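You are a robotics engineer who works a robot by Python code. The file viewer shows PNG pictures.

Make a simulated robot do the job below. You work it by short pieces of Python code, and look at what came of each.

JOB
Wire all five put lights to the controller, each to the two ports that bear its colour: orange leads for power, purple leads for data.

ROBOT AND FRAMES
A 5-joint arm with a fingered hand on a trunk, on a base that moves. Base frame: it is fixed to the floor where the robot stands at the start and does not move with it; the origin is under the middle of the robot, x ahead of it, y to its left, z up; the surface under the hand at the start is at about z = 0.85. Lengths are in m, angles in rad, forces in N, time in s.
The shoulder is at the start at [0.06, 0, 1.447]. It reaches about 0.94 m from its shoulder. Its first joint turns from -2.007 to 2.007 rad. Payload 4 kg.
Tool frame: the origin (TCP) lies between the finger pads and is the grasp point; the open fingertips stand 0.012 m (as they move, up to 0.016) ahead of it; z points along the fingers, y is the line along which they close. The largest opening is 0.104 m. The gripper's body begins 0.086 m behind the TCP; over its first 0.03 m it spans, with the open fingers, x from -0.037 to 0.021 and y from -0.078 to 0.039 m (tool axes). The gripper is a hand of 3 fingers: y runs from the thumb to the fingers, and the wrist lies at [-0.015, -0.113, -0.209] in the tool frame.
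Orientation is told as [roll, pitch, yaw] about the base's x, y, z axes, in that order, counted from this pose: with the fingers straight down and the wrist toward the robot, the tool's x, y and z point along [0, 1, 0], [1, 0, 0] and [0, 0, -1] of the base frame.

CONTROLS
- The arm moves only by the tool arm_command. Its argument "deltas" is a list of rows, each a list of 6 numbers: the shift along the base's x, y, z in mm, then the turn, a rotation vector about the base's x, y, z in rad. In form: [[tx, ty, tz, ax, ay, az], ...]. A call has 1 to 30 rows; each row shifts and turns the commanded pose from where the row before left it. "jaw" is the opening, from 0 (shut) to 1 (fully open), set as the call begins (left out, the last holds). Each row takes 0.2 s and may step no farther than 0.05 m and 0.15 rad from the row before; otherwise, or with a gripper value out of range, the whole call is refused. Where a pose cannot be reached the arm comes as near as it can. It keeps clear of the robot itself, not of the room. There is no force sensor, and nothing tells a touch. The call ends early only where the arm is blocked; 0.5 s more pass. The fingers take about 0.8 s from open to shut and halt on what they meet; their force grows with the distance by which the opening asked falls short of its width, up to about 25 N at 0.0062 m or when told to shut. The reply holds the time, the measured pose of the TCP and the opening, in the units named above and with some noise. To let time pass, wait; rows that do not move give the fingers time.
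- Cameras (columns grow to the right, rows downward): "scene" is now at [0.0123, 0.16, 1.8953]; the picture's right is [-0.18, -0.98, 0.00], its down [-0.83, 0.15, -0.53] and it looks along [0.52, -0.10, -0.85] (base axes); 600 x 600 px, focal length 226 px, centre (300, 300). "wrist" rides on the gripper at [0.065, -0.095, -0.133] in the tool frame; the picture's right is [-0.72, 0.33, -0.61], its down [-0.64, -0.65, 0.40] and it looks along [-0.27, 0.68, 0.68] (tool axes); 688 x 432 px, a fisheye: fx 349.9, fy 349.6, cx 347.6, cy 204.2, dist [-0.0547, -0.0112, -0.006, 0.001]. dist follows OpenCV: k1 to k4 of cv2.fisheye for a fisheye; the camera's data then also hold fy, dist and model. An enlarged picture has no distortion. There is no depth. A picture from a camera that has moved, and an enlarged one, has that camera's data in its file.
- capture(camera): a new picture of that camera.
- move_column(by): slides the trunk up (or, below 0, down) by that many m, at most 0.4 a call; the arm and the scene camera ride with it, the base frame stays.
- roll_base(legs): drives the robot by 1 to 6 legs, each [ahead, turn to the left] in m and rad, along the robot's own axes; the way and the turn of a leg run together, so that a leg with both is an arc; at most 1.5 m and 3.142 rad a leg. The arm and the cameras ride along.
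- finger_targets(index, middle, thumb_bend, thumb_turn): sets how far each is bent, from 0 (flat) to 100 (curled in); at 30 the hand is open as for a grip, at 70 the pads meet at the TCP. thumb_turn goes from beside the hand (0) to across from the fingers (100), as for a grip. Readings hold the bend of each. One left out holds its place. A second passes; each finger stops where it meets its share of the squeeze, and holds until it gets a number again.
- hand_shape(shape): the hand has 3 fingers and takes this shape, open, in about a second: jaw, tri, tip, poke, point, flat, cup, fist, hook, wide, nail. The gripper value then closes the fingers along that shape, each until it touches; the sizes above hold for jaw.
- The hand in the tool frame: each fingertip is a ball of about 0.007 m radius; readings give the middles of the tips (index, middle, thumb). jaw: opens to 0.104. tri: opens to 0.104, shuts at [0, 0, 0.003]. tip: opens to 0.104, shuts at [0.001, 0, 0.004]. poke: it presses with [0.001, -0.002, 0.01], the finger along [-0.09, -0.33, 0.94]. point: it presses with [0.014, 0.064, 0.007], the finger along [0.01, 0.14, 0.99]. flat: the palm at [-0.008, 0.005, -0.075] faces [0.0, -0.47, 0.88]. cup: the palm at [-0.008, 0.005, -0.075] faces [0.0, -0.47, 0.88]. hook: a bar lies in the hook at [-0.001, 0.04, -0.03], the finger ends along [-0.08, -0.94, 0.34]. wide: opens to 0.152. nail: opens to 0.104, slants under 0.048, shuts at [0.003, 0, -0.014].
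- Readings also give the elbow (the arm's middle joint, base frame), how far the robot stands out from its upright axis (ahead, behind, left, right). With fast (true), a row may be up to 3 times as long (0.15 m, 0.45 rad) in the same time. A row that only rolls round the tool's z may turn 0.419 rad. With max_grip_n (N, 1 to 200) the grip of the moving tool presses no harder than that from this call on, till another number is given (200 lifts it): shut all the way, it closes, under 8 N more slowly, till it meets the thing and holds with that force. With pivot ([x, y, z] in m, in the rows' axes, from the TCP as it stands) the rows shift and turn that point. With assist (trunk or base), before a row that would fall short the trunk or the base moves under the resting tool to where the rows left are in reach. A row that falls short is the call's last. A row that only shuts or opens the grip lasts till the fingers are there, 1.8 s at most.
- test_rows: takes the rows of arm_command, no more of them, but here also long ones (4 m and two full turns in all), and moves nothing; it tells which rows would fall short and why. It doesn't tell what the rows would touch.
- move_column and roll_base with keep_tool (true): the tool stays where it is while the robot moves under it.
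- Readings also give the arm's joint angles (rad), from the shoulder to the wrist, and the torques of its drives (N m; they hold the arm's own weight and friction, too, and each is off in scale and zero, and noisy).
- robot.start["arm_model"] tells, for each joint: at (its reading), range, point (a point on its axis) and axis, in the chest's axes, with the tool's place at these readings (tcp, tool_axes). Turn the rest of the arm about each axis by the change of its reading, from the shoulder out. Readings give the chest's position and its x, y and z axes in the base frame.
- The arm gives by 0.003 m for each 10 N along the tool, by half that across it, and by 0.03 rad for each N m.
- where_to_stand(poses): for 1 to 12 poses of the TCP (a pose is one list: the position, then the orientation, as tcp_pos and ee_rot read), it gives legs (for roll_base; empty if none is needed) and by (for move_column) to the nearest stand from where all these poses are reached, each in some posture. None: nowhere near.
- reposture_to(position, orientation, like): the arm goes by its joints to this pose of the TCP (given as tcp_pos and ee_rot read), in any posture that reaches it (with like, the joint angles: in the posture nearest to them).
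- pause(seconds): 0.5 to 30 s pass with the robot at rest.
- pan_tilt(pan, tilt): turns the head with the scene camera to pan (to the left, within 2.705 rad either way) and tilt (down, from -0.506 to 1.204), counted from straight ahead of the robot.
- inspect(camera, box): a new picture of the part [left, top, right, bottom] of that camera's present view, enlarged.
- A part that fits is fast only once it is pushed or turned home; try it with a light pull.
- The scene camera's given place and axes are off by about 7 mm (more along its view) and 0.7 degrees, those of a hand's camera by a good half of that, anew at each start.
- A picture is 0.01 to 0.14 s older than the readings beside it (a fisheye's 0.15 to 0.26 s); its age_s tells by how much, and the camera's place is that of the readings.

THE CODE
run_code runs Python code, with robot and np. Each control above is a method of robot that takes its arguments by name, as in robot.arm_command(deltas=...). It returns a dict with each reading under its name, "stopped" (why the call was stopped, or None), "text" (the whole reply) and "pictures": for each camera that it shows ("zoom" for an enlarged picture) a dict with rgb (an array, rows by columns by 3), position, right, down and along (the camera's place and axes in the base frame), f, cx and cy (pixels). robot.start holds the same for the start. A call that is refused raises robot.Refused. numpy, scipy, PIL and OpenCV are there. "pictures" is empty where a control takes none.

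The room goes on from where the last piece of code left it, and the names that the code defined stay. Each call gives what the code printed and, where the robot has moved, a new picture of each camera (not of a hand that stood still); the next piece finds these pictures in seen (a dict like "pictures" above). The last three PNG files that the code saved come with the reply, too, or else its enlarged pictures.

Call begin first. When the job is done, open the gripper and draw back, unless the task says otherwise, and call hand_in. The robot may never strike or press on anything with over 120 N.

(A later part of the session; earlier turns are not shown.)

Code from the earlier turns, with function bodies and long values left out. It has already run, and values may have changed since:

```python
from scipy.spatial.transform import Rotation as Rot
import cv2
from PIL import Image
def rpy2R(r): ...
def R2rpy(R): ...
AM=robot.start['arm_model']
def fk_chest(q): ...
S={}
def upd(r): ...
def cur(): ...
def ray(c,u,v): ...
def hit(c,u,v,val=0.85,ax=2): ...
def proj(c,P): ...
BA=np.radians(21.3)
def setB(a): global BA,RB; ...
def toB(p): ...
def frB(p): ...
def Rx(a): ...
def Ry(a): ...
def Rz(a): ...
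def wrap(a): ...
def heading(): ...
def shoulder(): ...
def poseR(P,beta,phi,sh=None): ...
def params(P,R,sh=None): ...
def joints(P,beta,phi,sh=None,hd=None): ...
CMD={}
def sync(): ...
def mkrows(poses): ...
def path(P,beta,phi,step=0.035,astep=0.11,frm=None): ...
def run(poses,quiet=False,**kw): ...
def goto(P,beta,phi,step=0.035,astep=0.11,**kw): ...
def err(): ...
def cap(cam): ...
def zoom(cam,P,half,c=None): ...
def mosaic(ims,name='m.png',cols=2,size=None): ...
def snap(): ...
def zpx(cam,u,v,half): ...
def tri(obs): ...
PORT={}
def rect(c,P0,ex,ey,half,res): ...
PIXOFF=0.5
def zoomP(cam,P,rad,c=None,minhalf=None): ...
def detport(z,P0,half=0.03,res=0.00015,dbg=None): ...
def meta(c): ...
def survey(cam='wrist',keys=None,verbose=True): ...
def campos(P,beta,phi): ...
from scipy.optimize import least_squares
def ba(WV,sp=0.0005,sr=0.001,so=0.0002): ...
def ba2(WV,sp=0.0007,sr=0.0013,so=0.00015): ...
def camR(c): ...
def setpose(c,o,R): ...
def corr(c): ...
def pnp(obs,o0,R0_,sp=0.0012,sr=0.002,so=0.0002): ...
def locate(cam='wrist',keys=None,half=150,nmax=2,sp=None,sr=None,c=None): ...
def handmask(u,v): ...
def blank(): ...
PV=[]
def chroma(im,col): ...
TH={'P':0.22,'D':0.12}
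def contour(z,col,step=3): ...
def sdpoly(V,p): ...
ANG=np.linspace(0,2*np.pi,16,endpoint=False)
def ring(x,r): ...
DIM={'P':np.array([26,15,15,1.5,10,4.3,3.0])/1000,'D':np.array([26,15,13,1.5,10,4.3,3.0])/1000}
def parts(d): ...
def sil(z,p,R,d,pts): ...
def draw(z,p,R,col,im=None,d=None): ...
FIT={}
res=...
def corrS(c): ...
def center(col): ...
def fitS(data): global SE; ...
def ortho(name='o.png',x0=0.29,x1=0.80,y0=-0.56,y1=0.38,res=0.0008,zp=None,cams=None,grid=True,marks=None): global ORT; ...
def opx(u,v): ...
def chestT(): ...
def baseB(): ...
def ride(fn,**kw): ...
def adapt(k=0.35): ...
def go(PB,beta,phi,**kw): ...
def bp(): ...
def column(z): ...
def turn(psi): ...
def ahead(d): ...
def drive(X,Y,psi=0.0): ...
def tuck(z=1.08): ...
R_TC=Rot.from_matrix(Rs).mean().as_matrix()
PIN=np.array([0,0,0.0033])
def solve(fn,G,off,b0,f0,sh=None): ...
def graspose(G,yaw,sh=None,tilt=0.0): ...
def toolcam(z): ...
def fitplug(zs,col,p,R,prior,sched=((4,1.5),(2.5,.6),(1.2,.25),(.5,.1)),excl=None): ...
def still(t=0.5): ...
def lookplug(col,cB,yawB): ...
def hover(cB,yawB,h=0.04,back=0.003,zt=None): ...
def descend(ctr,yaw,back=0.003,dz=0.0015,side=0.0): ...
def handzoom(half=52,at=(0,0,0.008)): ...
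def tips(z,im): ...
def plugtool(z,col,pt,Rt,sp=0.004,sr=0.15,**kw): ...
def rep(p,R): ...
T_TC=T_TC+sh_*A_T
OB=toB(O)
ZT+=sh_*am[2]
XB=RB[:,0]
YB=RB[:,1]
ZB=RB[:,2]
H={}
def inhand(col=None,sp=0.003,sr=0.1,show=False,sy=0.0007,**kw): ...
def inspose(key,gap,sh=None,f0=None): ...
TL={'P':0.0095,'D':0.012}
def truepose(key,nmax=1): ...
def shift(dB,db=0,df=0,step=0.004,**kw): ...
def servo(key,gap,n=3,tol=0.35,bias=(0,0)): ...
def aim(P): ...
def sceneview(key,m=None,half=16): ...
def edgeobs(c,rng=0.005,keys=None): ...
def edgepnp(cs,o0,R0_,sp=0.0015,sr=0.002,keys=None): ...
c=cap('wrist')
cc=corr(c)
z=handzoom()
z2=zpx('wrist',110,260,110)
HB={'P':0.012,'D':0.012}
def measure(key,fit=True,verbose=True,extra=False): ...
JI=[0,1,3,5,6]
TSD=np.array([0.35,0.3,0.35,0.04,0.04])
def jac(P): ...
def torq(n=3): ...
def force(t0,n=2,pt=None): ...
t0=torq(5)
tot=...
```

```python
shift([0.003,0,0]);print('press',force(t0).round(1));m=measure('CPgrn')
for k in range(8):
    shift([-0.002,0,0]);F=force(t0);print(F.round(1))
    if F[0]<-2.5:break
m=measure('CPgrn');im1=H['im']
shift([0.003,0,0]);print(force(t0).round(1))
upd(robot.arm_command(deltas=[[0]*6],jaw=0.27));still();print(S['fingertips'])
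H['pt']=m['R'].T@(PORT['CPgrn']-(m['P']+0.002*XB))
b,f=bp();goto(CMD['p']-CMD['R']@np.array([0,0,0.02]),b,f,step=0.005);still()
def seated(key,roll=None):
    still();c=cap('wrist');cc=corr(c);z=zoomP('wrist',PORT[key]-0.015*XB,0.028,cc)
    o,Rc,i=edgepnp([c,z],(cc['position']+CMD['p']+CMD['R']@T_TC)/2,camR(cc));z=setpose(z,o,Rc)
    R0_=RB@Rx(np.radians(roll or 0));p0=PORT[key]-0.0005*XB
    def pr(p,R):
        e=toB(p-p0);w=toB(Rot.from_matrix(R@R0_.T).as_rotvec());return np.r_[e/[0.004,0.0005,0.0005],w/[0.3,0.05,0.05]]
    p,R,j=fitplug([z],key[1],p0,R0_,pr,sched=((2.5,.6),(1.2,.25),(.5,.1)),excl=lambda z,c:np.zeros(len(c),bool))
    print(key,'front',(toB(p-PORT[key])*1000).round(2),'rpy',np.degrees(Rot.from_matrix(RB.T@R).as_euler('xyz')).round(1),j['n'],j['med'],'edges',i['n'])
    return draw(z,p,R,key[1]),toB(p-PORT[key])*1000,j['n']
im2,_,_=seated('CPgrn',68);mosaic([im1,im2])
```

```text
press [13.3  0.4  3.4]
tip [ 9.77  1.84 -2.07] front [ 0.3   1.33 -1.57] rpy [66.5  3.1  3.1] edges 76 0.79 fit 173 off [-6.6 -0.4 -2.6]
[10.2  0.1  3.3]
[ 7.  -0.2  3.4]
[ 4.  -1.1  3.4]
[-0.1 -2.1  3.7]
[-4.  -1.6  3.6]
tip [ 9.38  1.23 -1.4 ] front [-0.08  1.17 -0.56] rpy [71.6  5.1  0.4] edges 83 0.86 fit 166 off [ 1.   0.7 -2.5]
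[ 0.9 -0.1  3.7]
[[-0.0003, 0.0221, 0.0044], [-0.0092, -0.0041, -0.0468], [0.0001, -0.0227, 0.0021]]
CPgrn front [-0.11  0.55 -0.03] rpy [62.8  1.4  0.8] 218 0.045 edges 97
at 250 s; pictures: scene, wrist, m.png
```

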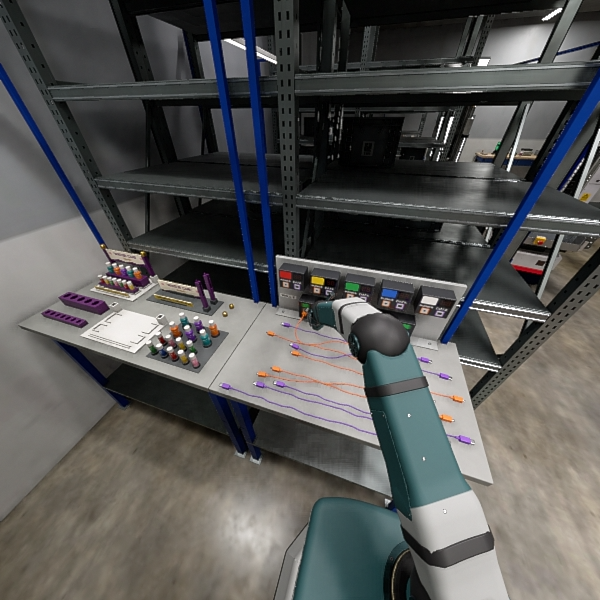

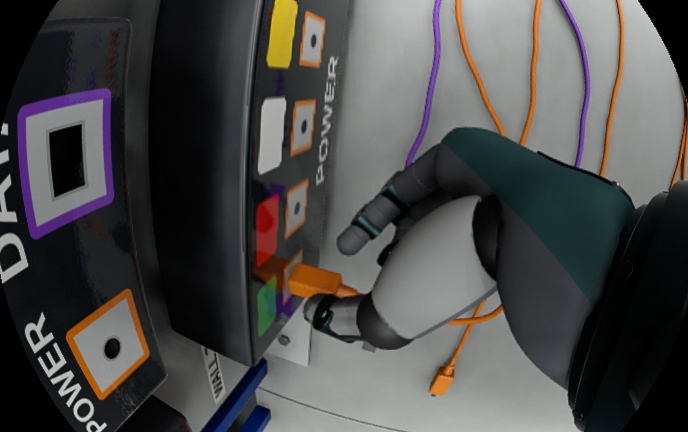

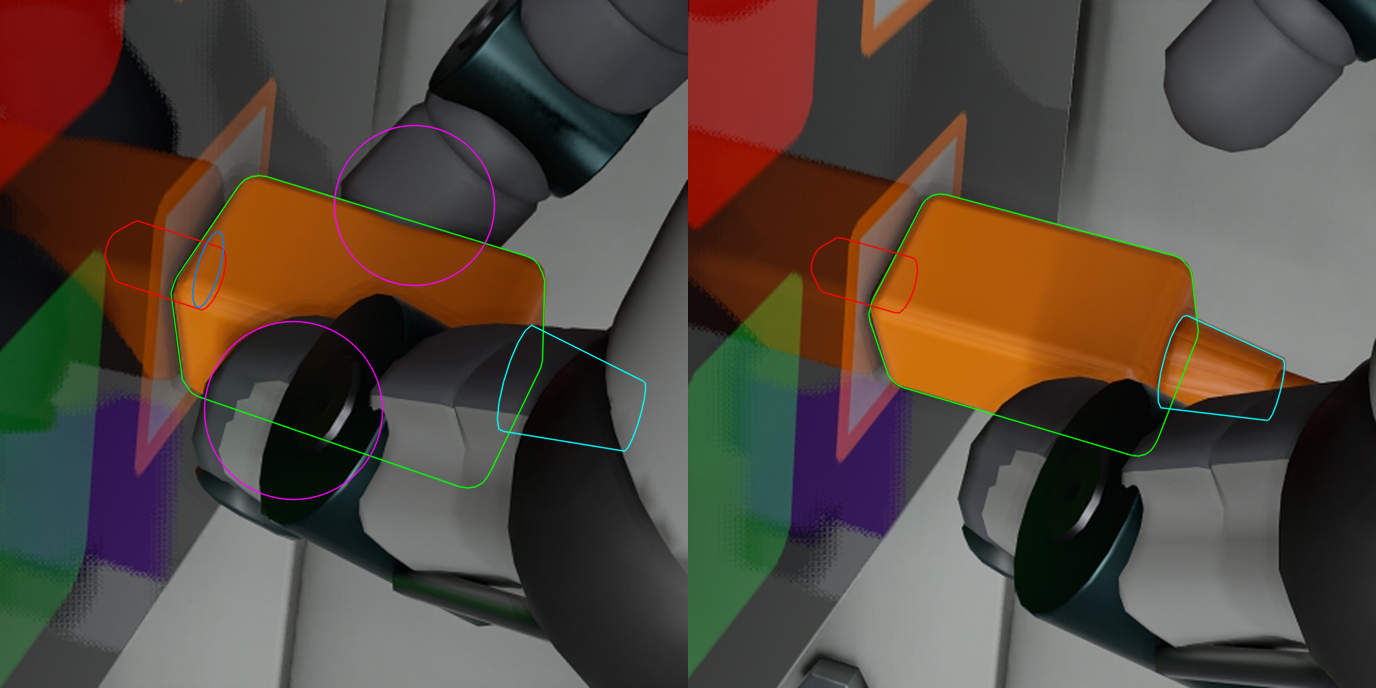

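```python
contour0=contour
def contour(z,col,step=3):
    ch=cv2.GaussianBlur(chroma(z['rgb'],col),(0,0),0.8);m=(ch>TH[col]).astype(np.uint8)
    cs,_=cv2.findContours(m,cv2.RETR_LIST,cv2.CHAIN_APPROX_NONE);cs=[c[:,0].astype(float) for c in cs if len(c)>40]
    if not cs:return np.zeros((0,2)),m
    Ps=[];Ns=[]
    for c in cs:
        t=np.roll(c,-4,0)-np.roll(c,4,0);t/=np.linalg.norm(t,axis=1)[:,None]+1e-9;Ps.append(c[::step]);Ns.append(np.c_[t[:,1],-t[:,0]][::step])
    P=np.concatenate(Ps);N=np.concatenate(Ns);Hh,W=m.shape
    ok=(P[:,0]>7)&(P[:,1]>7)&(P[:,0]<W-8)&(P[:,1]<Hh-8);P=P[ok];N=N[ok]
    if not len(P):return np.zeros((0,2)),m
    s=np.arange(-5,5.01,0.5);uv=(P[:,None]+s[None,:,None]*N[:,None]).astype(np.float32)
    f=cv2.remap(z['rgb'].astype(np.float32),uv[...,0],uv[...,1],cv2.INTER_LINEAR)
    g=np.linalg.norm(f[:,2:]-f[:,:-2],axis=2);sc=s[1:-1];k=np.argmax(g*np.exp(-(sc/5)**2),1)
    w=np.clip(g-0.35*g[np.arange(len(g)),k][:,None],0,None)*(np.abs(sc[None]-sc[k][:,None])<=2)
    off=(w*sc).sum(1)/(w.sum(1)+1e-9);ok=g[np.arange(len(g)),k]>7
    return (P+off[:,None]*N)[ok]+PIXOFF,m
for col in 'DP':
    x=FIT[col].copy();x[10]=0.01;C=[contour(z,col)[0] for z in PV[:2]]
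    for th,fs in((1,.2),(.5,.1),(.3,.07)):
        R=Rot.from_euler('xyz',x[3:6]).as_matrix()
        sel=[c[np.abs(sil(z,x[:3]+k*x[13:16],R,x[6:13],c))<th] for k,(z,c) in enumerate(zip(PV,C))]
        s=least_squares(res,x,args=(sel,),loss='cauchy',f_scale=fs,x_scale=np.r_[[.001]*3,[.03]*3,[.001]*10]);x=s.x
    print(col,toB(x[:3]),np.degrees(x[3:6]),x[6:]*1000,np.median(np.abs(s.fun)));FIT[col+'2']=x
def retreat(d=0.04,up=0.06):
    b,f=bp();goto(CMD['p']-CMD['R']@np.array([0,0,d]),b,f,step=0.01);p=toB(CMD['p']);go([p[0]-0.04,p[1],p[2]+up],b,f)
retreat()
def park(side=-1):
    b,f=bp();p=toB(CMD['p']);sh=toB(shoulder());z=max(p[2],1.05)
    go([min(p[0],0.6),p[1],z],b,f)
    a=baseB()[2]+side*1.0;a=np.clip(a,-1.2,1.2);a0=np.arctan2(p[1]-sh[1],min(p[0],0.6)-sh[0]);r0=np.hypot(p[1]-sh[1],min(p[0],0.6)-sh[0]);n=max(1,int(abs(a-a0)/0.5))
    ps=[];frm=None
    for k in range(1,n+1):
        t=k/n;aa=a0+(a-a0)*t;r=r0+(0.55-r0)*t
        ps+=path(frB([sh[0]+r*np.cos(aa),sh[1]+r*np.sin(aa),z]),b+(0.6-b)*t,f+(0.5*np.sign(f)-f)*t,step=0.045,astep=0.14,frm=frm);frm=ps[-1]
    if run(ps)['bad']:raise RuntimeError('park')
    adapt();aim(frB([0.55,-0.12,0.87]));still()
park();ortho()
```

```text
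D [0.5987 0.0958 0.8557] [ 0.3964  0.0128 98.4674] [28.0172 15.2827 13.952   2.0017 10.0688  4.4599  2.957   0.0036  0.0013 -0.0802] 0.02670936498869308
P [0.5627 0.085  0.8556] [ -1.9998  -0.1639 110.0954] [27.9943 15.5683 13.5749  1.8874 10.1606  4.4786  2.9221  0.0008 -0.0022 -0.1098] 0.017846534757669966
at 260 s; pictures: scene, wrist, o.png
```

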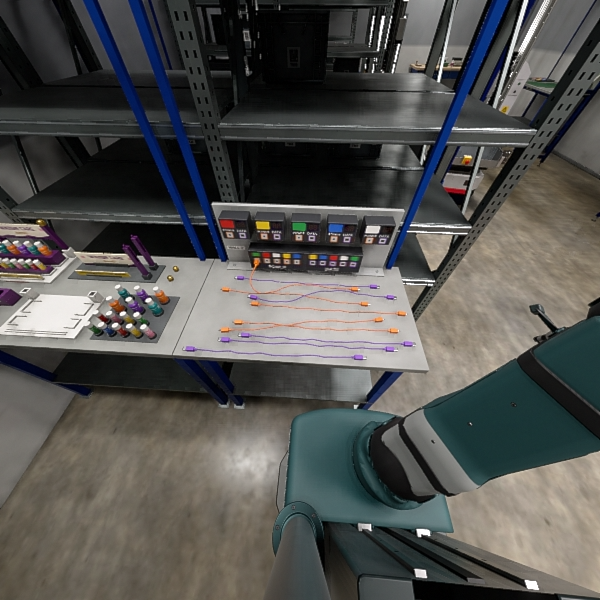

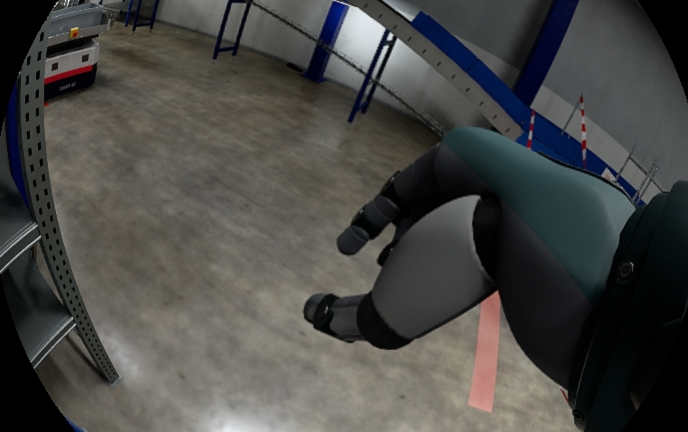

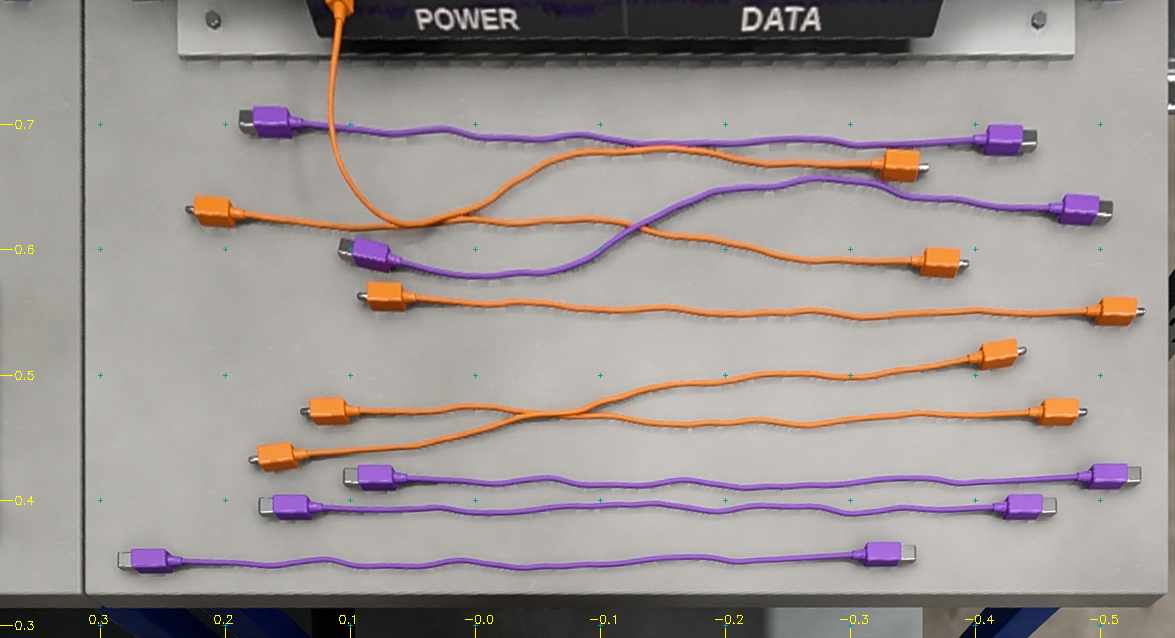

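```python
DIM['D']=np.array([28.0,15.3,13.9,2.0,10.05,4.46,2.95])/1000;DIM['P']=np.array([28.0,15.4,13.8,2.0,10.1,4.47,2.93])/1000
TILT=0.05
def hover(cB,yawB,back=0.003,zt=None,tilt=None):
    tilt=TILT if tilt is None else tilt
    u=np.array([np.cos(yawB),np.sin(yawB),0]);G=frB(np.array([cB[0],cB[1],ZT+0.0095])-back*u)
    g=graspose(G,yawB+BA,tilt=tilt);print('grasp theta',round(g['theta'],1),'cfg',g['cfg'],'q',g['q'],'cam z',round((g['P']+g['R']@T_TC)[2],3))
    assert g['q'] is not None and g['q'][3]>0.45 and g['e']<1e-3 and (g['P']+g['R']@T_TC)[2]>ZT+0.035
    off=g['R']@(np.array([0.0667,-0.0943,-0.136])*0.12+np.array([0,0,-0.035]));off[2]=max(off[2],0.035)
    Ph=g['P']+off
    p=toB(CMD['p']);top=max(ZT+0.14,Ph[2]) if zt is None else zt
    if np.linalg.norm(p[:2]-toB(Ph)[:2])>0.06:
        if p[2]<top-0.01:go([p[0],p[1],top],*bp())
        swing([*toB(Ph)[:2],top],g['b'],g['f'])
    go(toB(Ph),g['b'],g['f'],step=0.02)
    return g
def swing(PB,beta,phi,**kw):
    """move round the shoulder, radius and height changing evenly"""
    b,f=bp();p=toB(CMD['p']);sh=toB(shoulder());PB=np.array(PB,float)
    a0=np.arctan2(p[1]-sh[1],p[0]-sh[0]);a1=np.arctan2(PB[1]-sh[1],PB[0]-sh[0]);r0=np.hypot(*(p-sh)[:2]);r1=np.hypot(*(PB-sh)[:2])
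    n=max(1,int(np.ceil(abs(a1-a0)/0.3)));ps=[];frm=None
    for k in range(1,n+1):
        t=k/n;aa=a0+(a1-a0)*t;r=r0+(r1-r0)*t
        if k<n:r=min(r,(0.62-sh[0])/max(np.cos(aa),0.1))
        ps+=path(frB([sh[0]+r*np.cos(aa),sh[1]+r*np.sin(aa),p[2]+(PB[2]-p[2])*t]),b+(beta-b)*t,f+(phi-f)*t,step=0.04,astep=0.13,frm=frm);frm=ps[-1]
    if run(ps,**kw)['bad']:raise RuntimeError('swing')
    adapt()
def lookplug(col,cB,yawB,roll=0.0):
    still();Pc,Rc=CMD['p'],CMD['R'];c=setpose(cap('wrist'),Pc+Rc@T_TC,Rc@R_TC)
    ctr=frB([cB[0],cB[1],ZT+0.007]);z=setpose(zoomP('wrist',ctr,0.035,c),c['position'],camR(c))
    pts=contour(z,col,8)[0];best=None
    for dy in (-0.15,0,0.15):
      R=Rz(yawB+BA+dy)@Rx(roll)
      for dx in np.arange(-6,6.1,2):
        for dyy in np.arange(-6,6.1,2):
            p=ctr+frB([dx/1000,dyy/1000,0])+R[:,0]*0.014;r=sil(z,p,R,DIM[col],pts);sc=np.exp(-(r/1.0)**2).sum()
            if best is None or sc>best[0]:best=(sc,p,R)
    pr=lambda p,R:np.r_[(p[2]-R[2,0]*0.014-ZT-0.007)/0.002,R[2,0]/0.05,(R@Rx(-roll))[2,1]/0.05]
    p,R,i=fitplug([z],col,best[1],best[2],pr,sched=((2.5,.8),(1.2,.25),(.5,.1)))
    ctr=p-R[:,0]*0.014;yaw=np.arctan2(R[1,0],R[0,0])
    print('plug',toB(ctr),'yaw',round(np.degrees(wrap(yaw-BA)),1),'tilt',np.degrees(R[2,:2]).round(1),i['n'],i['med'])
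    return ctr,yaw,draw(z,p,R,col),R,i
def grab(col,ctr,yaw,Rp,back=0.003,dz=0.003,lift=0.04,tilt=None):
    tilt=TILT if tilt is None else tilt
    u=np.array([np.cos(yaw),np.sin(yaw),0]);G=ctr-back*u+[0,0,dz];G[2]=np.clip(G[2],ZT+0.008,ZT+0.016)
    g=graspose(G,yaw,tilt=tilt);G=G+0.0004*g['R'][:,1];g=graspose(G,yaw,tilt=tilt);b,f=g['b'],g['f']
    goto(g['P']+[0,0,0.025],b,f,step=0.02);goto(g['P']+[0,0,0.012],b,f,step=0.007);t0=torq(3)
    for h in (0.005,0.0025,0.001,-0.0005):
        goto(g['P']+[0,0,h],b,f,step=0.004);F=force(t0,1,PIN)
        if F[2]<-1.2:break
    print('down to',h,'F',F.round(1))
    if h>0.003:
        goto(g['P']+[0,0,0.03],b,f,step=0.008);raise RuntimeError('early touch')
    H.update(col=col,pt=CMD['R'].T@(ctr+0.014*Rp[:,0]-CMD['p']),Rt=CMD['R'].T@Rp,pre=None)
    upd(robot.arm_command(deltas=[[0]*6],jaw=0.0));still()
    goto(CMD['p']+[0,0,lift],b,f,step=0.008);still();print('expected',H['pt']*1000);inhand(show=True,sp=0.002)
def jaw(v):upd(robot.arm_command(deltas=[[0]*6],jaw=v))
g=hover([0.630,0.209],np.radians(90))
ctr,yaw,im,Rp,i=lookplug('P',[0.630,0.209],np.radians(90))
assert i['n']>120
grab('P',ctr,yaw,Rp);mosaic([im,H['im']])
```

```text
grasp theta 36.4 cfg 1 q [-0.7008  1.108   0.      1.21    0.     -0.0101  0.9278] cam z 1.015
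plug [0.6289 0.208  0.8563] yaw 85.2 tilt [-0.7 -1.1] 170 0.025
down to -0.0005 F [-1.6 -0.8 -2.1]
expected [10.1916 -0.2661 17.1656]
[10.965  -2.1205 17.1594] n 224 0.03 width 0.0133
held: theta 44.0 skew 0.2 roll -2.1 pinch in plug frame [-17.1392   0.0874   3.6946]
at 281 s; pictures: scene, wrist, m.png
```

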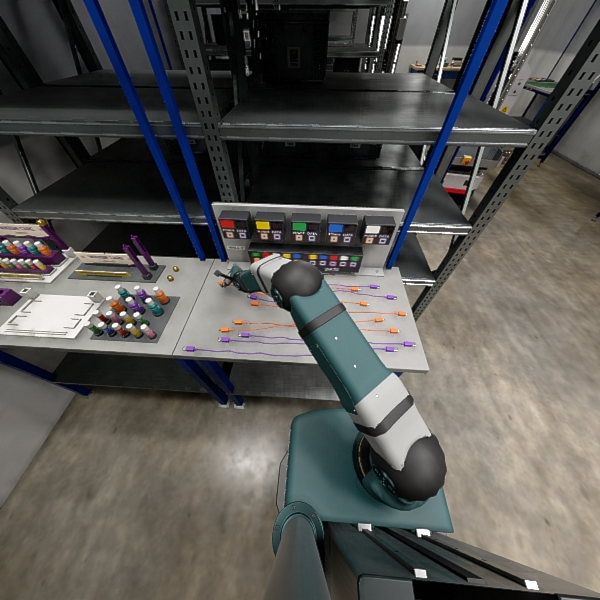

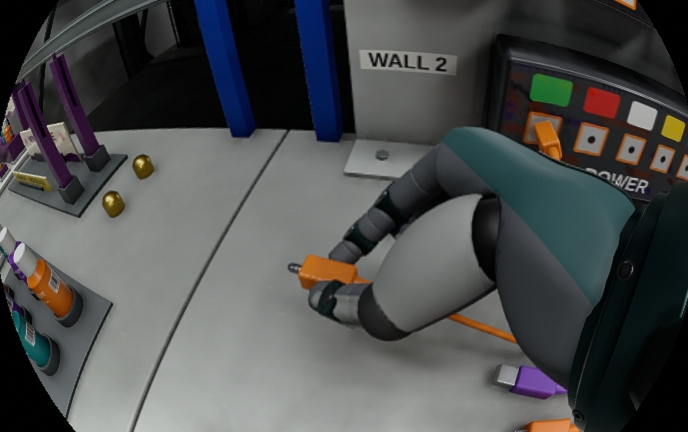

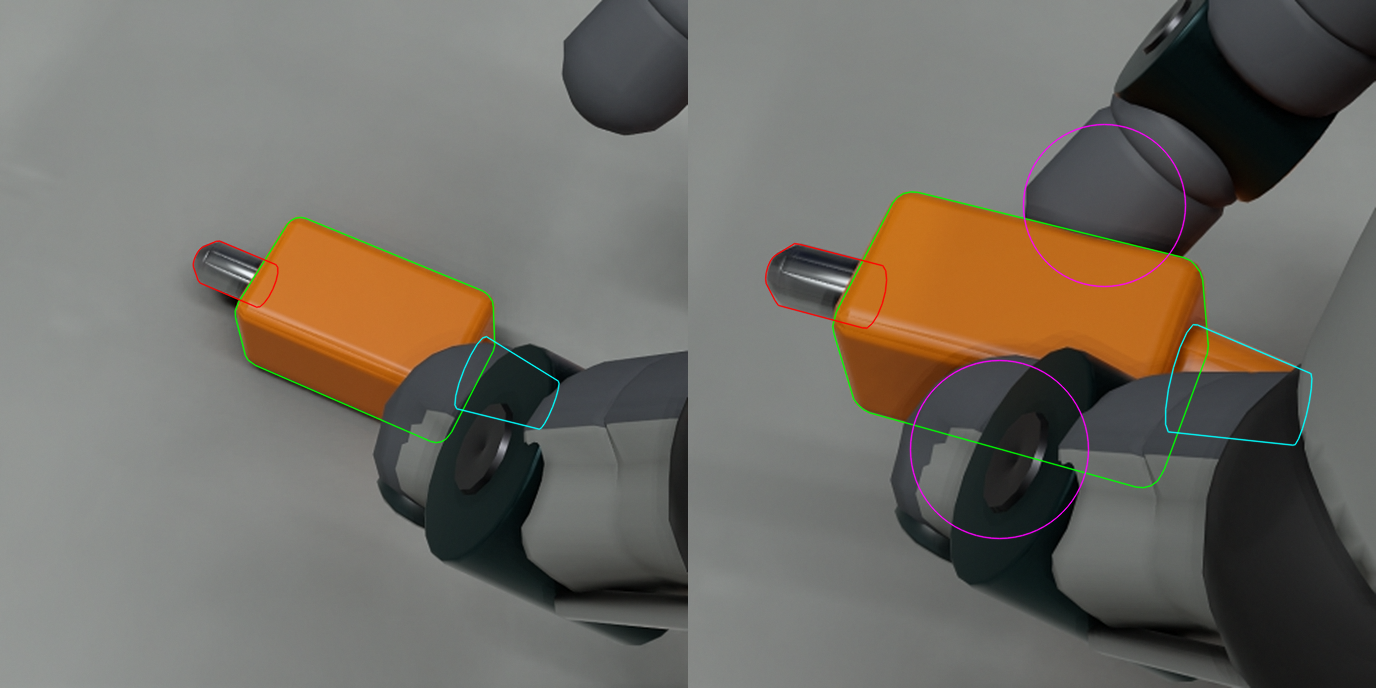

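```python
def approach(key,via=0.11,up=0.03,f0=None):
    I0=inspose(key,0.0,f0=f0);print('roll',round(I0['roll'],1),'e',round(I0['e'],4),'q',I0['q'],'cam',I0['cam'])
    assert I0['q'] is not None and I0['q'][3]>0.4 and abs(I0['f'])<2.95 and abs(I0['q'][0])<1.9 and abs(I0['q'][5])<1.95 and I0['cam'][0]<OB[0]-0.03
    I=inspose(key,via,f0=I0['f']);p=toB(CMD['p']);t=toB(I['P'])+[0,0,up]
    if p[2]<t[2]-0.01:go([min(p[0],t[0]+0.02),p[1],t[2]],*bp(),step=0.02)
    go(t,I['b'],I['f'],step=0.02,astep=0.09);inhand()
    I=inspose(key,0.05,f0=I0['f']);go(toB(I['P']),I['b'],I['f'],step=0.015)
    I=inspose(key,TL[H['col']]+0.012,f0=I0['f']);go(toB(I['P']),I['b'],I['f'],step=0.008)
p=toB(CMD['p']);go([0.58,0.18,0.95],*bp(),step=0.02)
approach('CPred',via=0.13)
m=servo('CPred',0.0025,tol=0.45);rep(H['pt'],H['Rt']);Image.fromarray(H['im']).save('v.png')
```

```text
roll 65.0 e 0.0 q [-0.4955  0.9198  0.      1.4025  0.      0.1368  2.6958] cam [ 0.6792 -0.0585  1.0693]
tip [-13.12  -0.08  -0.29] front [-22.62   0.07  -0.47] rpy [67.5 -1.1 -0.9] edges 112 0.68 fit 230 off [-1.1  0.4 -0.7]
tip [-2.32 -0.32  0.08] front [-11.82  -0.28   0.07] rpy [65.7 -0.1 -0.2] edges 110 0.7 fit 236 off [-0.7  0.5 -1. ]
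held: theta 43.7 skew -1.9 roll -1.6 pinch in plug frame [-17.2747   0.4185   2.9426]
at 292 s; pictures: scene, wrist, v.png
```

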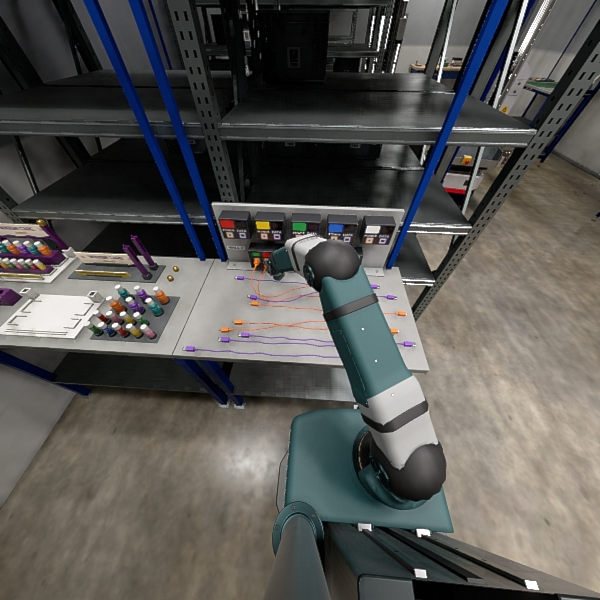

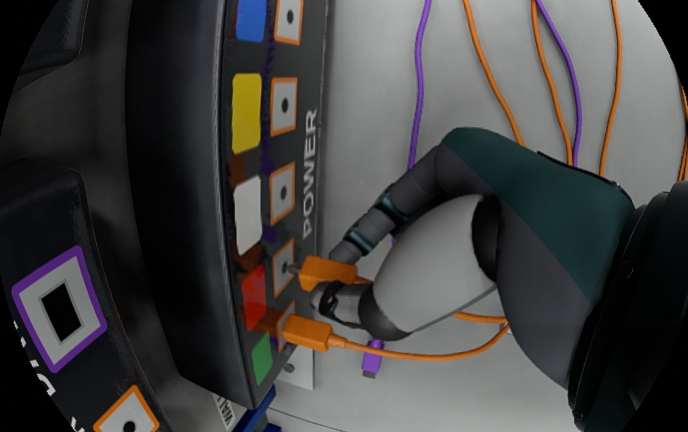

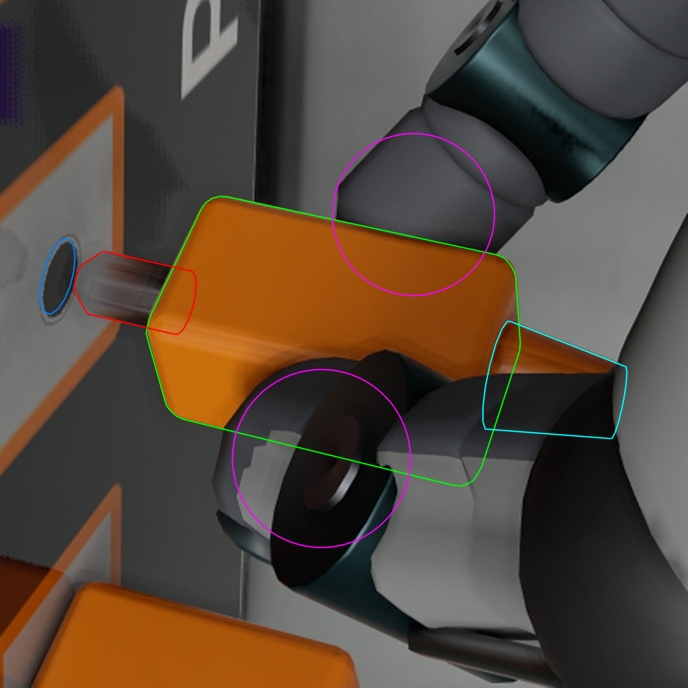

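```python
def push(key,fmax=24):
    L=TL[H['col']]*1000;t0=torq(4);H['t0']=t0;tot=0;lat=np.zeros(2);checked=False;lastm=0
    for k in range(30):
        shift([0.0015,lat[0],lat[1]]);tot+=1.5;F=force(t0,2)
        lat=np.clip(-F[1:]*0.00025*(np.abs(F[1:])>0.9),-0.0006,0.0006) if checked or F[0]<2.5 else np.zeros(2)
        print(tot,F.round(1),end=' | ')
        if (not checked and (F[0]>4.5 or tot>=9)) or (checked and (tot>=L+5 and tot-lastm>=2.9 or F[0]>fmax-4)):
            print();m=measure(key);lastm=tot
            if not checked:
                if m['tip'][0]<1.6 and F[0]>3:
                    if F[0]<7 and m['tip'][0]>0.3:continue
                    print('NOT IN');shift([-(tot-0.0)/1000,0,0]);return False
                checked=True
            if m['front'][0]>-0.55 and F[0]>6:break
            if F[0]>fmax:print('STUCK');return False
    else:return False
    while F[0]<13 and tot<45:
        shift([0.002,0,0]);tot+=2;F=force(t0,2)
    print('pressed',F.round(1))
    for k in range(12):
        shift([-(0.003 if F[0]>5 else 0.0015),0,0]);F=force(t0,2)
        if F[0]<-2.5:break
    print('pull',F.round(1));m=measure(key);H['m']=m
    ok=F[0]<-2.5 and m['front'][0]>-0.8
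    shift([0.002,0,0]);return ok
def release(key,op=0.27,d=0.022):
    jaw(op);still();b,f=bp();goto(CMD['p']-CMD['R']@np.array([0,0,d]),b,f,step=0.005)
    return seated(key,H['m']['ang'][0])
ok=push('CPred');print(ok);im1=H['im']
if ok:
    im2,_,_=release('CPred');retreat();park();ortho()
else:Image.fromarray(im1).save('v.png')
```

```text
1.5 [ 0.4  0.2 -0.3] | 3.0 [ 0.2 -0.   0. ] | 4.5 [0.2 0.1 0.3] | 6.0 [0.7 0.1 2. ] | 7.5 [ 1.6 -0.1  0.8] | 9.0 [4.  0.  0.8] | 
tip [ 3.91  1.19 -1.24] front [-5.55  0.42 -1.03] rpy [64.7  1.3  4.6] edges 104 0.7 fit 196 off [-2.8 -0.2 -1. ]
10.5 [ 4.9 -0.1  1.2] | 12.0 [ 7.4 -0.2  0.6] | 13.5 [ 9.6 -0.6  0.7] | 15.0 [12.4  0.5  0.8] | 
tip [ 5.13  1.44 -1.41] front [-4.3   0.36 -1.11] rpy [65.4  1.8  6.5] edges 95 0.61 fit 190 off [-6.5 -0.6 -0.5]
16.5 [15.1  1.   0.5] | 18.0 [13.1  1.4  2.5] | 
tip [ 6.49  2.13 -2.15] front [-2.94  1.09 -2.66] rpy [61.3 -3.   6.3] edges 84 0.57 fit 193 off [-7.  -0.6 -1.9]
19.5 [15.6  0.5  1. ] | 21.0 [15.   1.7  0.7] | 
tip [ 6.86  2.31 -2.22] front [-2.55  1.24 -2.94] rpy [58.8 -4.3  6.5] edges 79 0.62 fit 187 off [-8.  -0.7 -1.1]
22.5 [15.   2.   0.6] | 24.0 [16.3  0.7  0. ] | 
tip [ 6.97  2.29 -1.96] front [-2.41  1.2  -2.96] rpy [56.1 -6.   6.6] edges 78 0.63 fit 184 off [-9.7 -0.2 -1.6]
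25.5 [18.2  1.5  0.6] | 27.0 [19.   1.4  0.3] | 
tip [12.54  2.69  0.88] front [ 3.27  1.41 -0.77] rpy [ 50.  -10.    7.7] edges 73 0.66 fit 97 off [-10.2  -0.5  -1.1]
pressed [19.   1.4  0.3]
pull [-5.  -0.9  0.8]
tip [11.72  1.77  4.4 ] front [2.57 0.44 2.2 ] rpy [ 45.1 -13.4   8.1] edges 80 0.6 fit 101 off [ 0.1 -0.  -1.4]
True
CPred front [1.99 0.04 0.06] rpy [49.4 -1.9  2.8] 99 0.033 edges 113
at 349 s; pictures: scene, wrist, o.png
```

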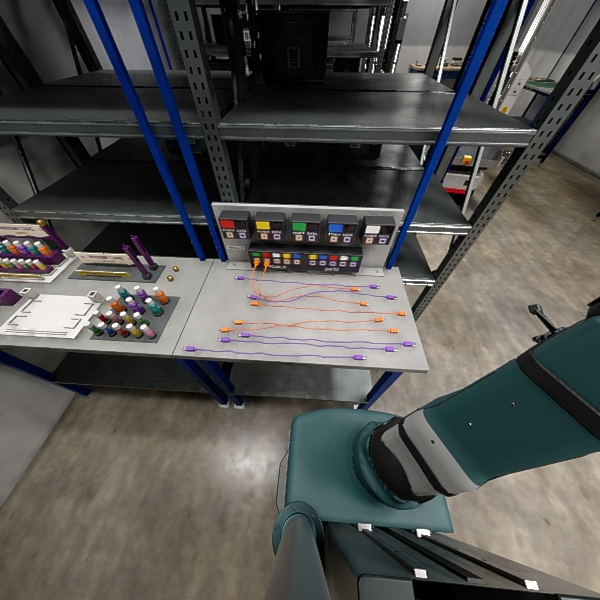

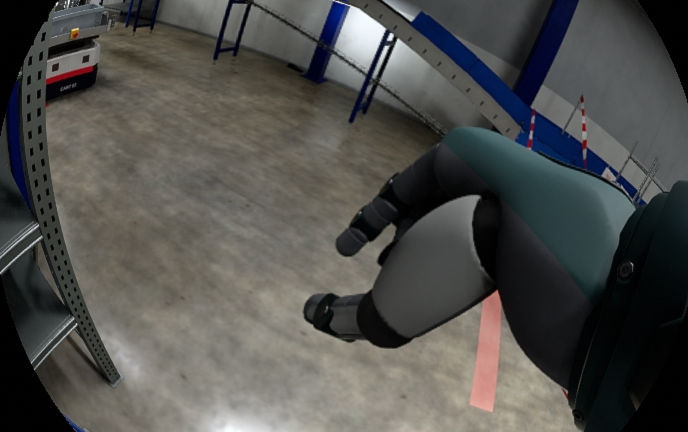

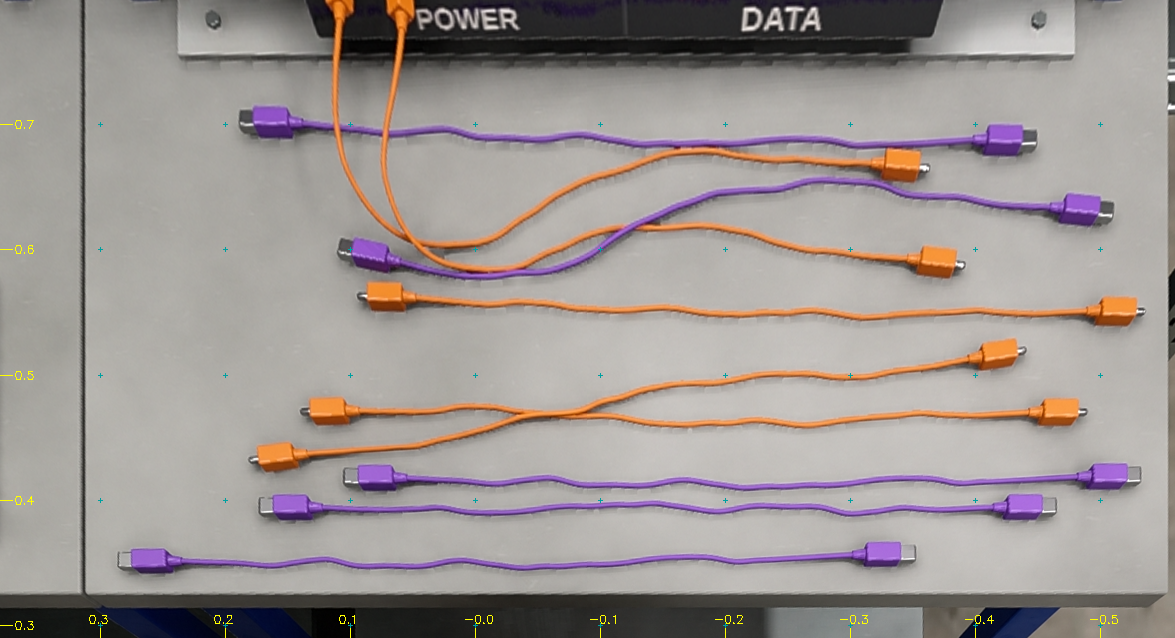

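```python
mosaic([im1,im2]);c=corrS(cap('scene'));z=zoom('scene',PORT['CPred']-0.02*XB,16,c);Image.fromarray(z['rgb']).save('v.png')
```

```text
at 349 s; pictures: m.png, v.png
```

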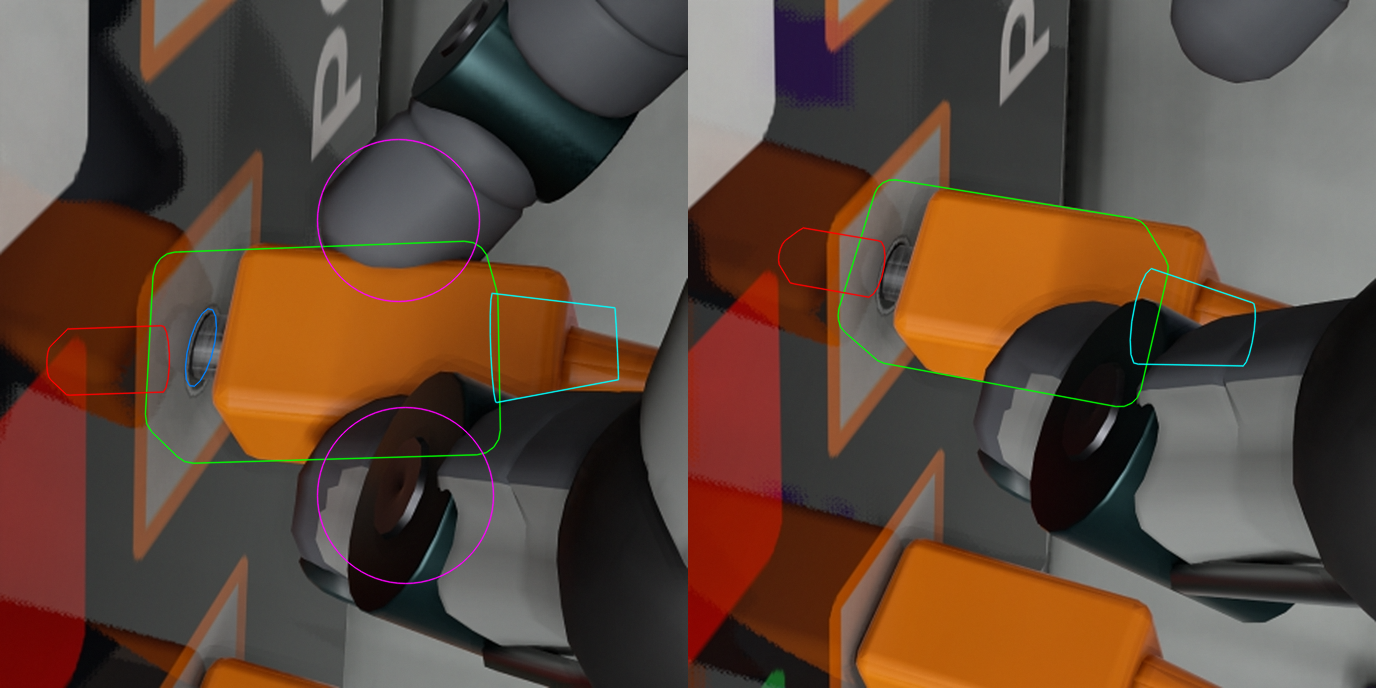

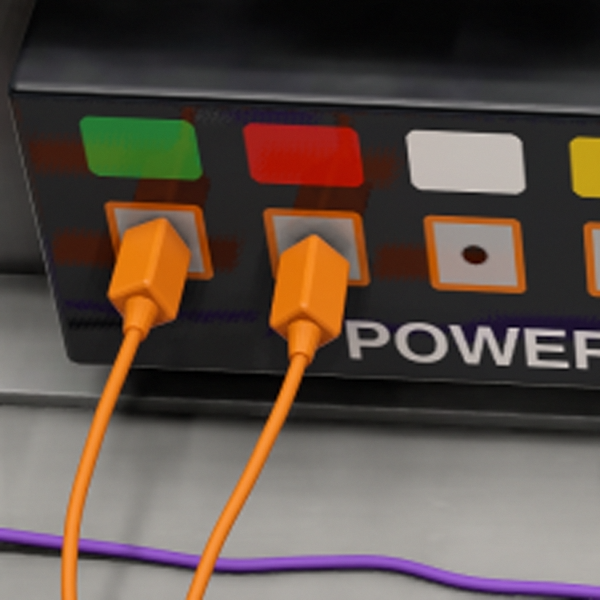

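```python
def seated(key,roll=0,span=20,verbose=True):
    still();c=cap('wrist');cc=corr(c);z=zoomP('wrist',PORT[key]-0.016*XB,0.028,cc)
    o,Rc,i=edgepnp([c,z],(cc['position']+CMD['p']+CMD['R']@T_TC)/2,camR(cc));z=setpose(z,o,Rc)
    col=key[1];pts=contour(z,col,5)[0];best=None
    for dr in (np.arange(-span,span+1,10) if col=='P' else [0]):
        R0_=RB@Rx(np.radians(roll+dr))
        for dx in np.arange(0,-10.1,-0.7):
            sc=np.exp(-(sil(z,PORT[key]+dx/1000*XB,R0_,DIM[col],pts)/0.5)**2).sum()
            if best is None or sc>best[0]:best=(sc,PORT[key]+dx/1000*XB,R0_)
    _,p0,R0_=best
    def pr(p,R):
        e=toB(p-p0);w=toB(Rot.from_matrix(R@R0_.T).as_rotvec());return np.r_[e/[0.004,0.0005,0.0005],w/[0.3,0.05,0.05]]
    p,R,j=fitplug([z],col,p0,R0_,pr,sched=((1.5,.4),(.8,.2),(.5,.1)))
    e=toB(p-PORT[key])*1000;rpy=np.degrees(Rot.from_matrix(RB.T@R).as_euler('xyz'))
    if verbose:print(key,'SEAT front',e.round(2),'rpy',rpy.round(1),'n',j['n'],j['med'],'edges',i['n'])
    Rt=Rc@R_TC.T;P=o-Rt@T_TC
    return dict(im=draw(z,p,R,col),front=e,n=j['n'],p=p,R=R,off=P-CMD['p'],roll=rpy[0],z=z)
def pinpose(key,xback,theta,cfg,f0=None,flat=False):
    """tool pose with the pinch centre on the port's axis, xback from the face"""
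    th=np.radians(theta);ut=np.array([cfg*np.cos(th),0,np.sin(th)])
    P,R,b,f,e=solve(lambda R:R@ut-XB,PORT[key]-xback*XB,PIN+[0,-0.0007,0],0.8,cfg*1.5 if f0 is None else f0);return P,R,b,f
def bootpush(key,st,fmax=22):
    """hand open and drawn back along -z beside the plug; st from seated()"""
    b,f=bp();R=CMD['R'];G=st['p']-0.0365*st['R'][:,0];G=G-st['off']
    H['pt']=PIN+[0,-0.0007,0];ut=R.T@XB;H['Rt']=R.T@RB
    P,R,b,f,e=solve(lambda R:R@ut-XB,G,H['pt'],b,f)
    jaw(0.2);goto(P-R@np.array([0,0,0.02]),b,f,step=0.006);goto(P,b,f,step=0.005);t0=torq(4)
    upd(robot.arm_command(deltas=[[0]*6],jaw=0.0,max_grip_n=14));F=force(t0,2);print('boot width',S['gripper_width'],F.round(1));tot=0;log=[]
    for k in range(22):
        lat=np.clip(-F[1:]*0.0002*(np.abs(F[1:])>1.0),-0.0005,0.0005)
        shift([0.0015,*lat]);tot+=1.5;F=force(t0,2);print(tot,F.round(1),end=' | ')
        if F[0]>fmax:break
    print();z=handzoom(64);im=tips(z,z['rgb'].copy())
    shift([-min(tot/1000,F[0]*0.0005),0,0]);upd(robot.arm_command(deltas=[[0]*6],jaw=0.22,max_grip_n=200));still()
    b,f=bp();goto(CMD['p']-CMD['R']@np.array([0,0,0.015]),b,f,step=0.005)
    return im
P,R,b,f=pinpose('CPred',0.025,44,1)
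swing(toB(P-R@np.array([0,0,0.10])+[0,0,0.06]),b,f);go(toB(P-R@np.array([0,0,0.06])),b,f,step=0.015);go(toB(P-R@np.array([0,0,0.022])),b,f,step=0.008)
st=seated('CPred',50);im0=st['im']
assert st['n']>130
im1=bootpush('CPred',st);st=seated('CPred',st['roll']);mosaic([im0,im1,st['im']],cols=3,size=500)
```

```text
CPred SEAT front [-3.19  0.13 -0.58] rpy [49.8 -2.6  2.4] n 282 0.032 edges 125
boot width 0.0 [0.9 0.2 1.6]
1.5 [4.5 0.6 0.8] | 3.0 [6.8 0.7 1. ] | 4.5 [8.1 1.  0.6] | 6.0 [8.7 0.8 1.4] | 7.5 [9.3 1.1 1.3] | 9.0 [9.1 0.9 1.3] | 10.5 [11.6  1.6  0.6] | 12.0 [14.1  1.6  0.4] | 13.5 [15.6  1.9  0.7] | 15.0 [17.9  2.   0.7] | 16.5 [21.4  2.3  0.5] | 18.0 [24.8  1.3 -0.6] | 
CPred SEAT front [ 0.13  0.01 -0.17] rpy [30.7 -0.8 -1.9] n 192 0.068 edges 127
at 387 s; pictures: scene, wrist, m.png
```

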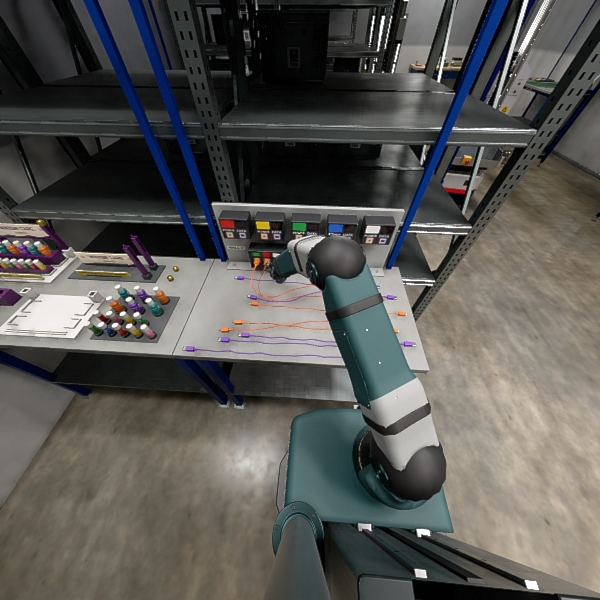

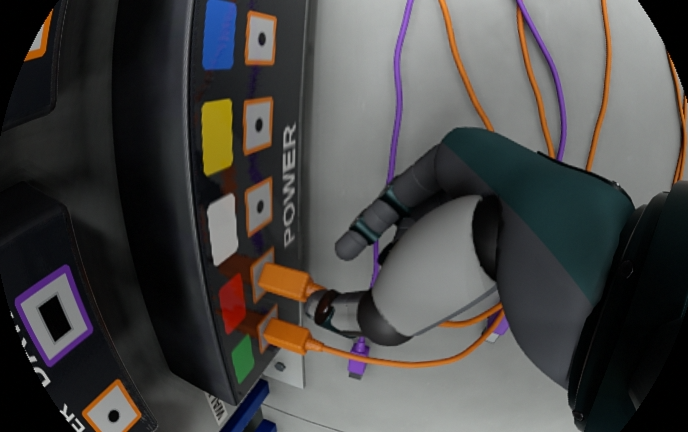

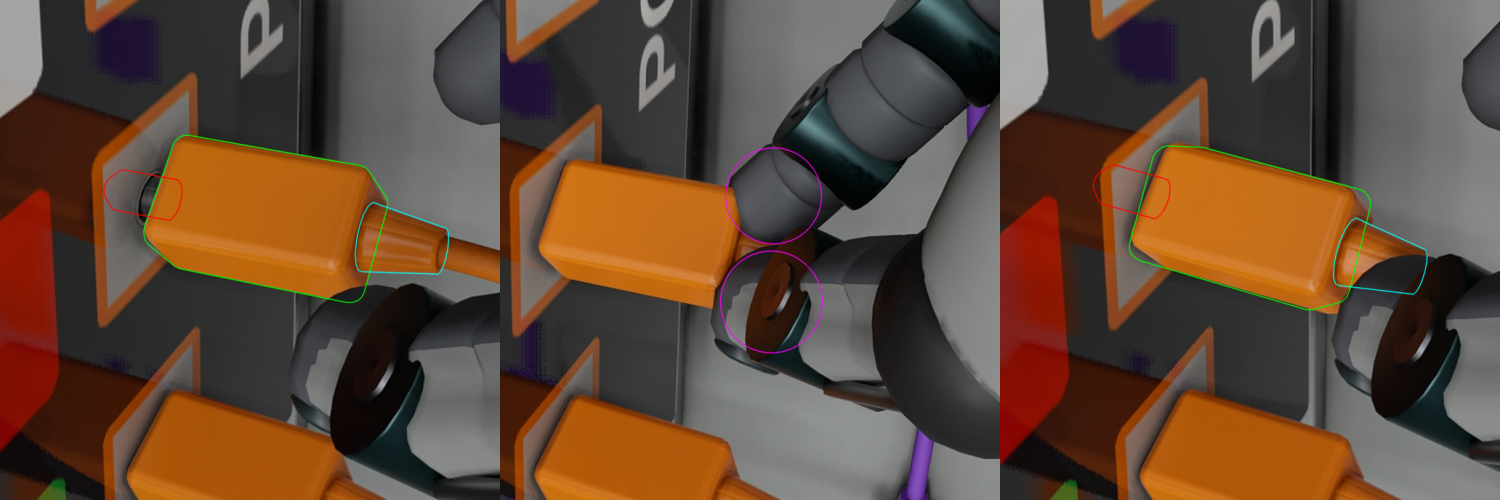

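```python
b,f=bp();goto(CMD['p']-CMD['R']@np.array([0,0,0.02])-0.01*XB,b,f,step=0.008)
s1=seated('CPgrn',63,10);s2=seated('CPred',55,5)
mosaic([s1['z']['rgb'],s2['im']])
```

```text
CPgrn SEAT front [-0.26  0.32  0.19] rpy [65.3  1.9  1.3] n 275 0.021 edges 154
CPred SEAT front [-0.45  0.3   0.06] rpy [46.9 -0.4 -1.1] n 291 0.021 edges 153
at 389 s; pictures: scene, wrist, m.png
```

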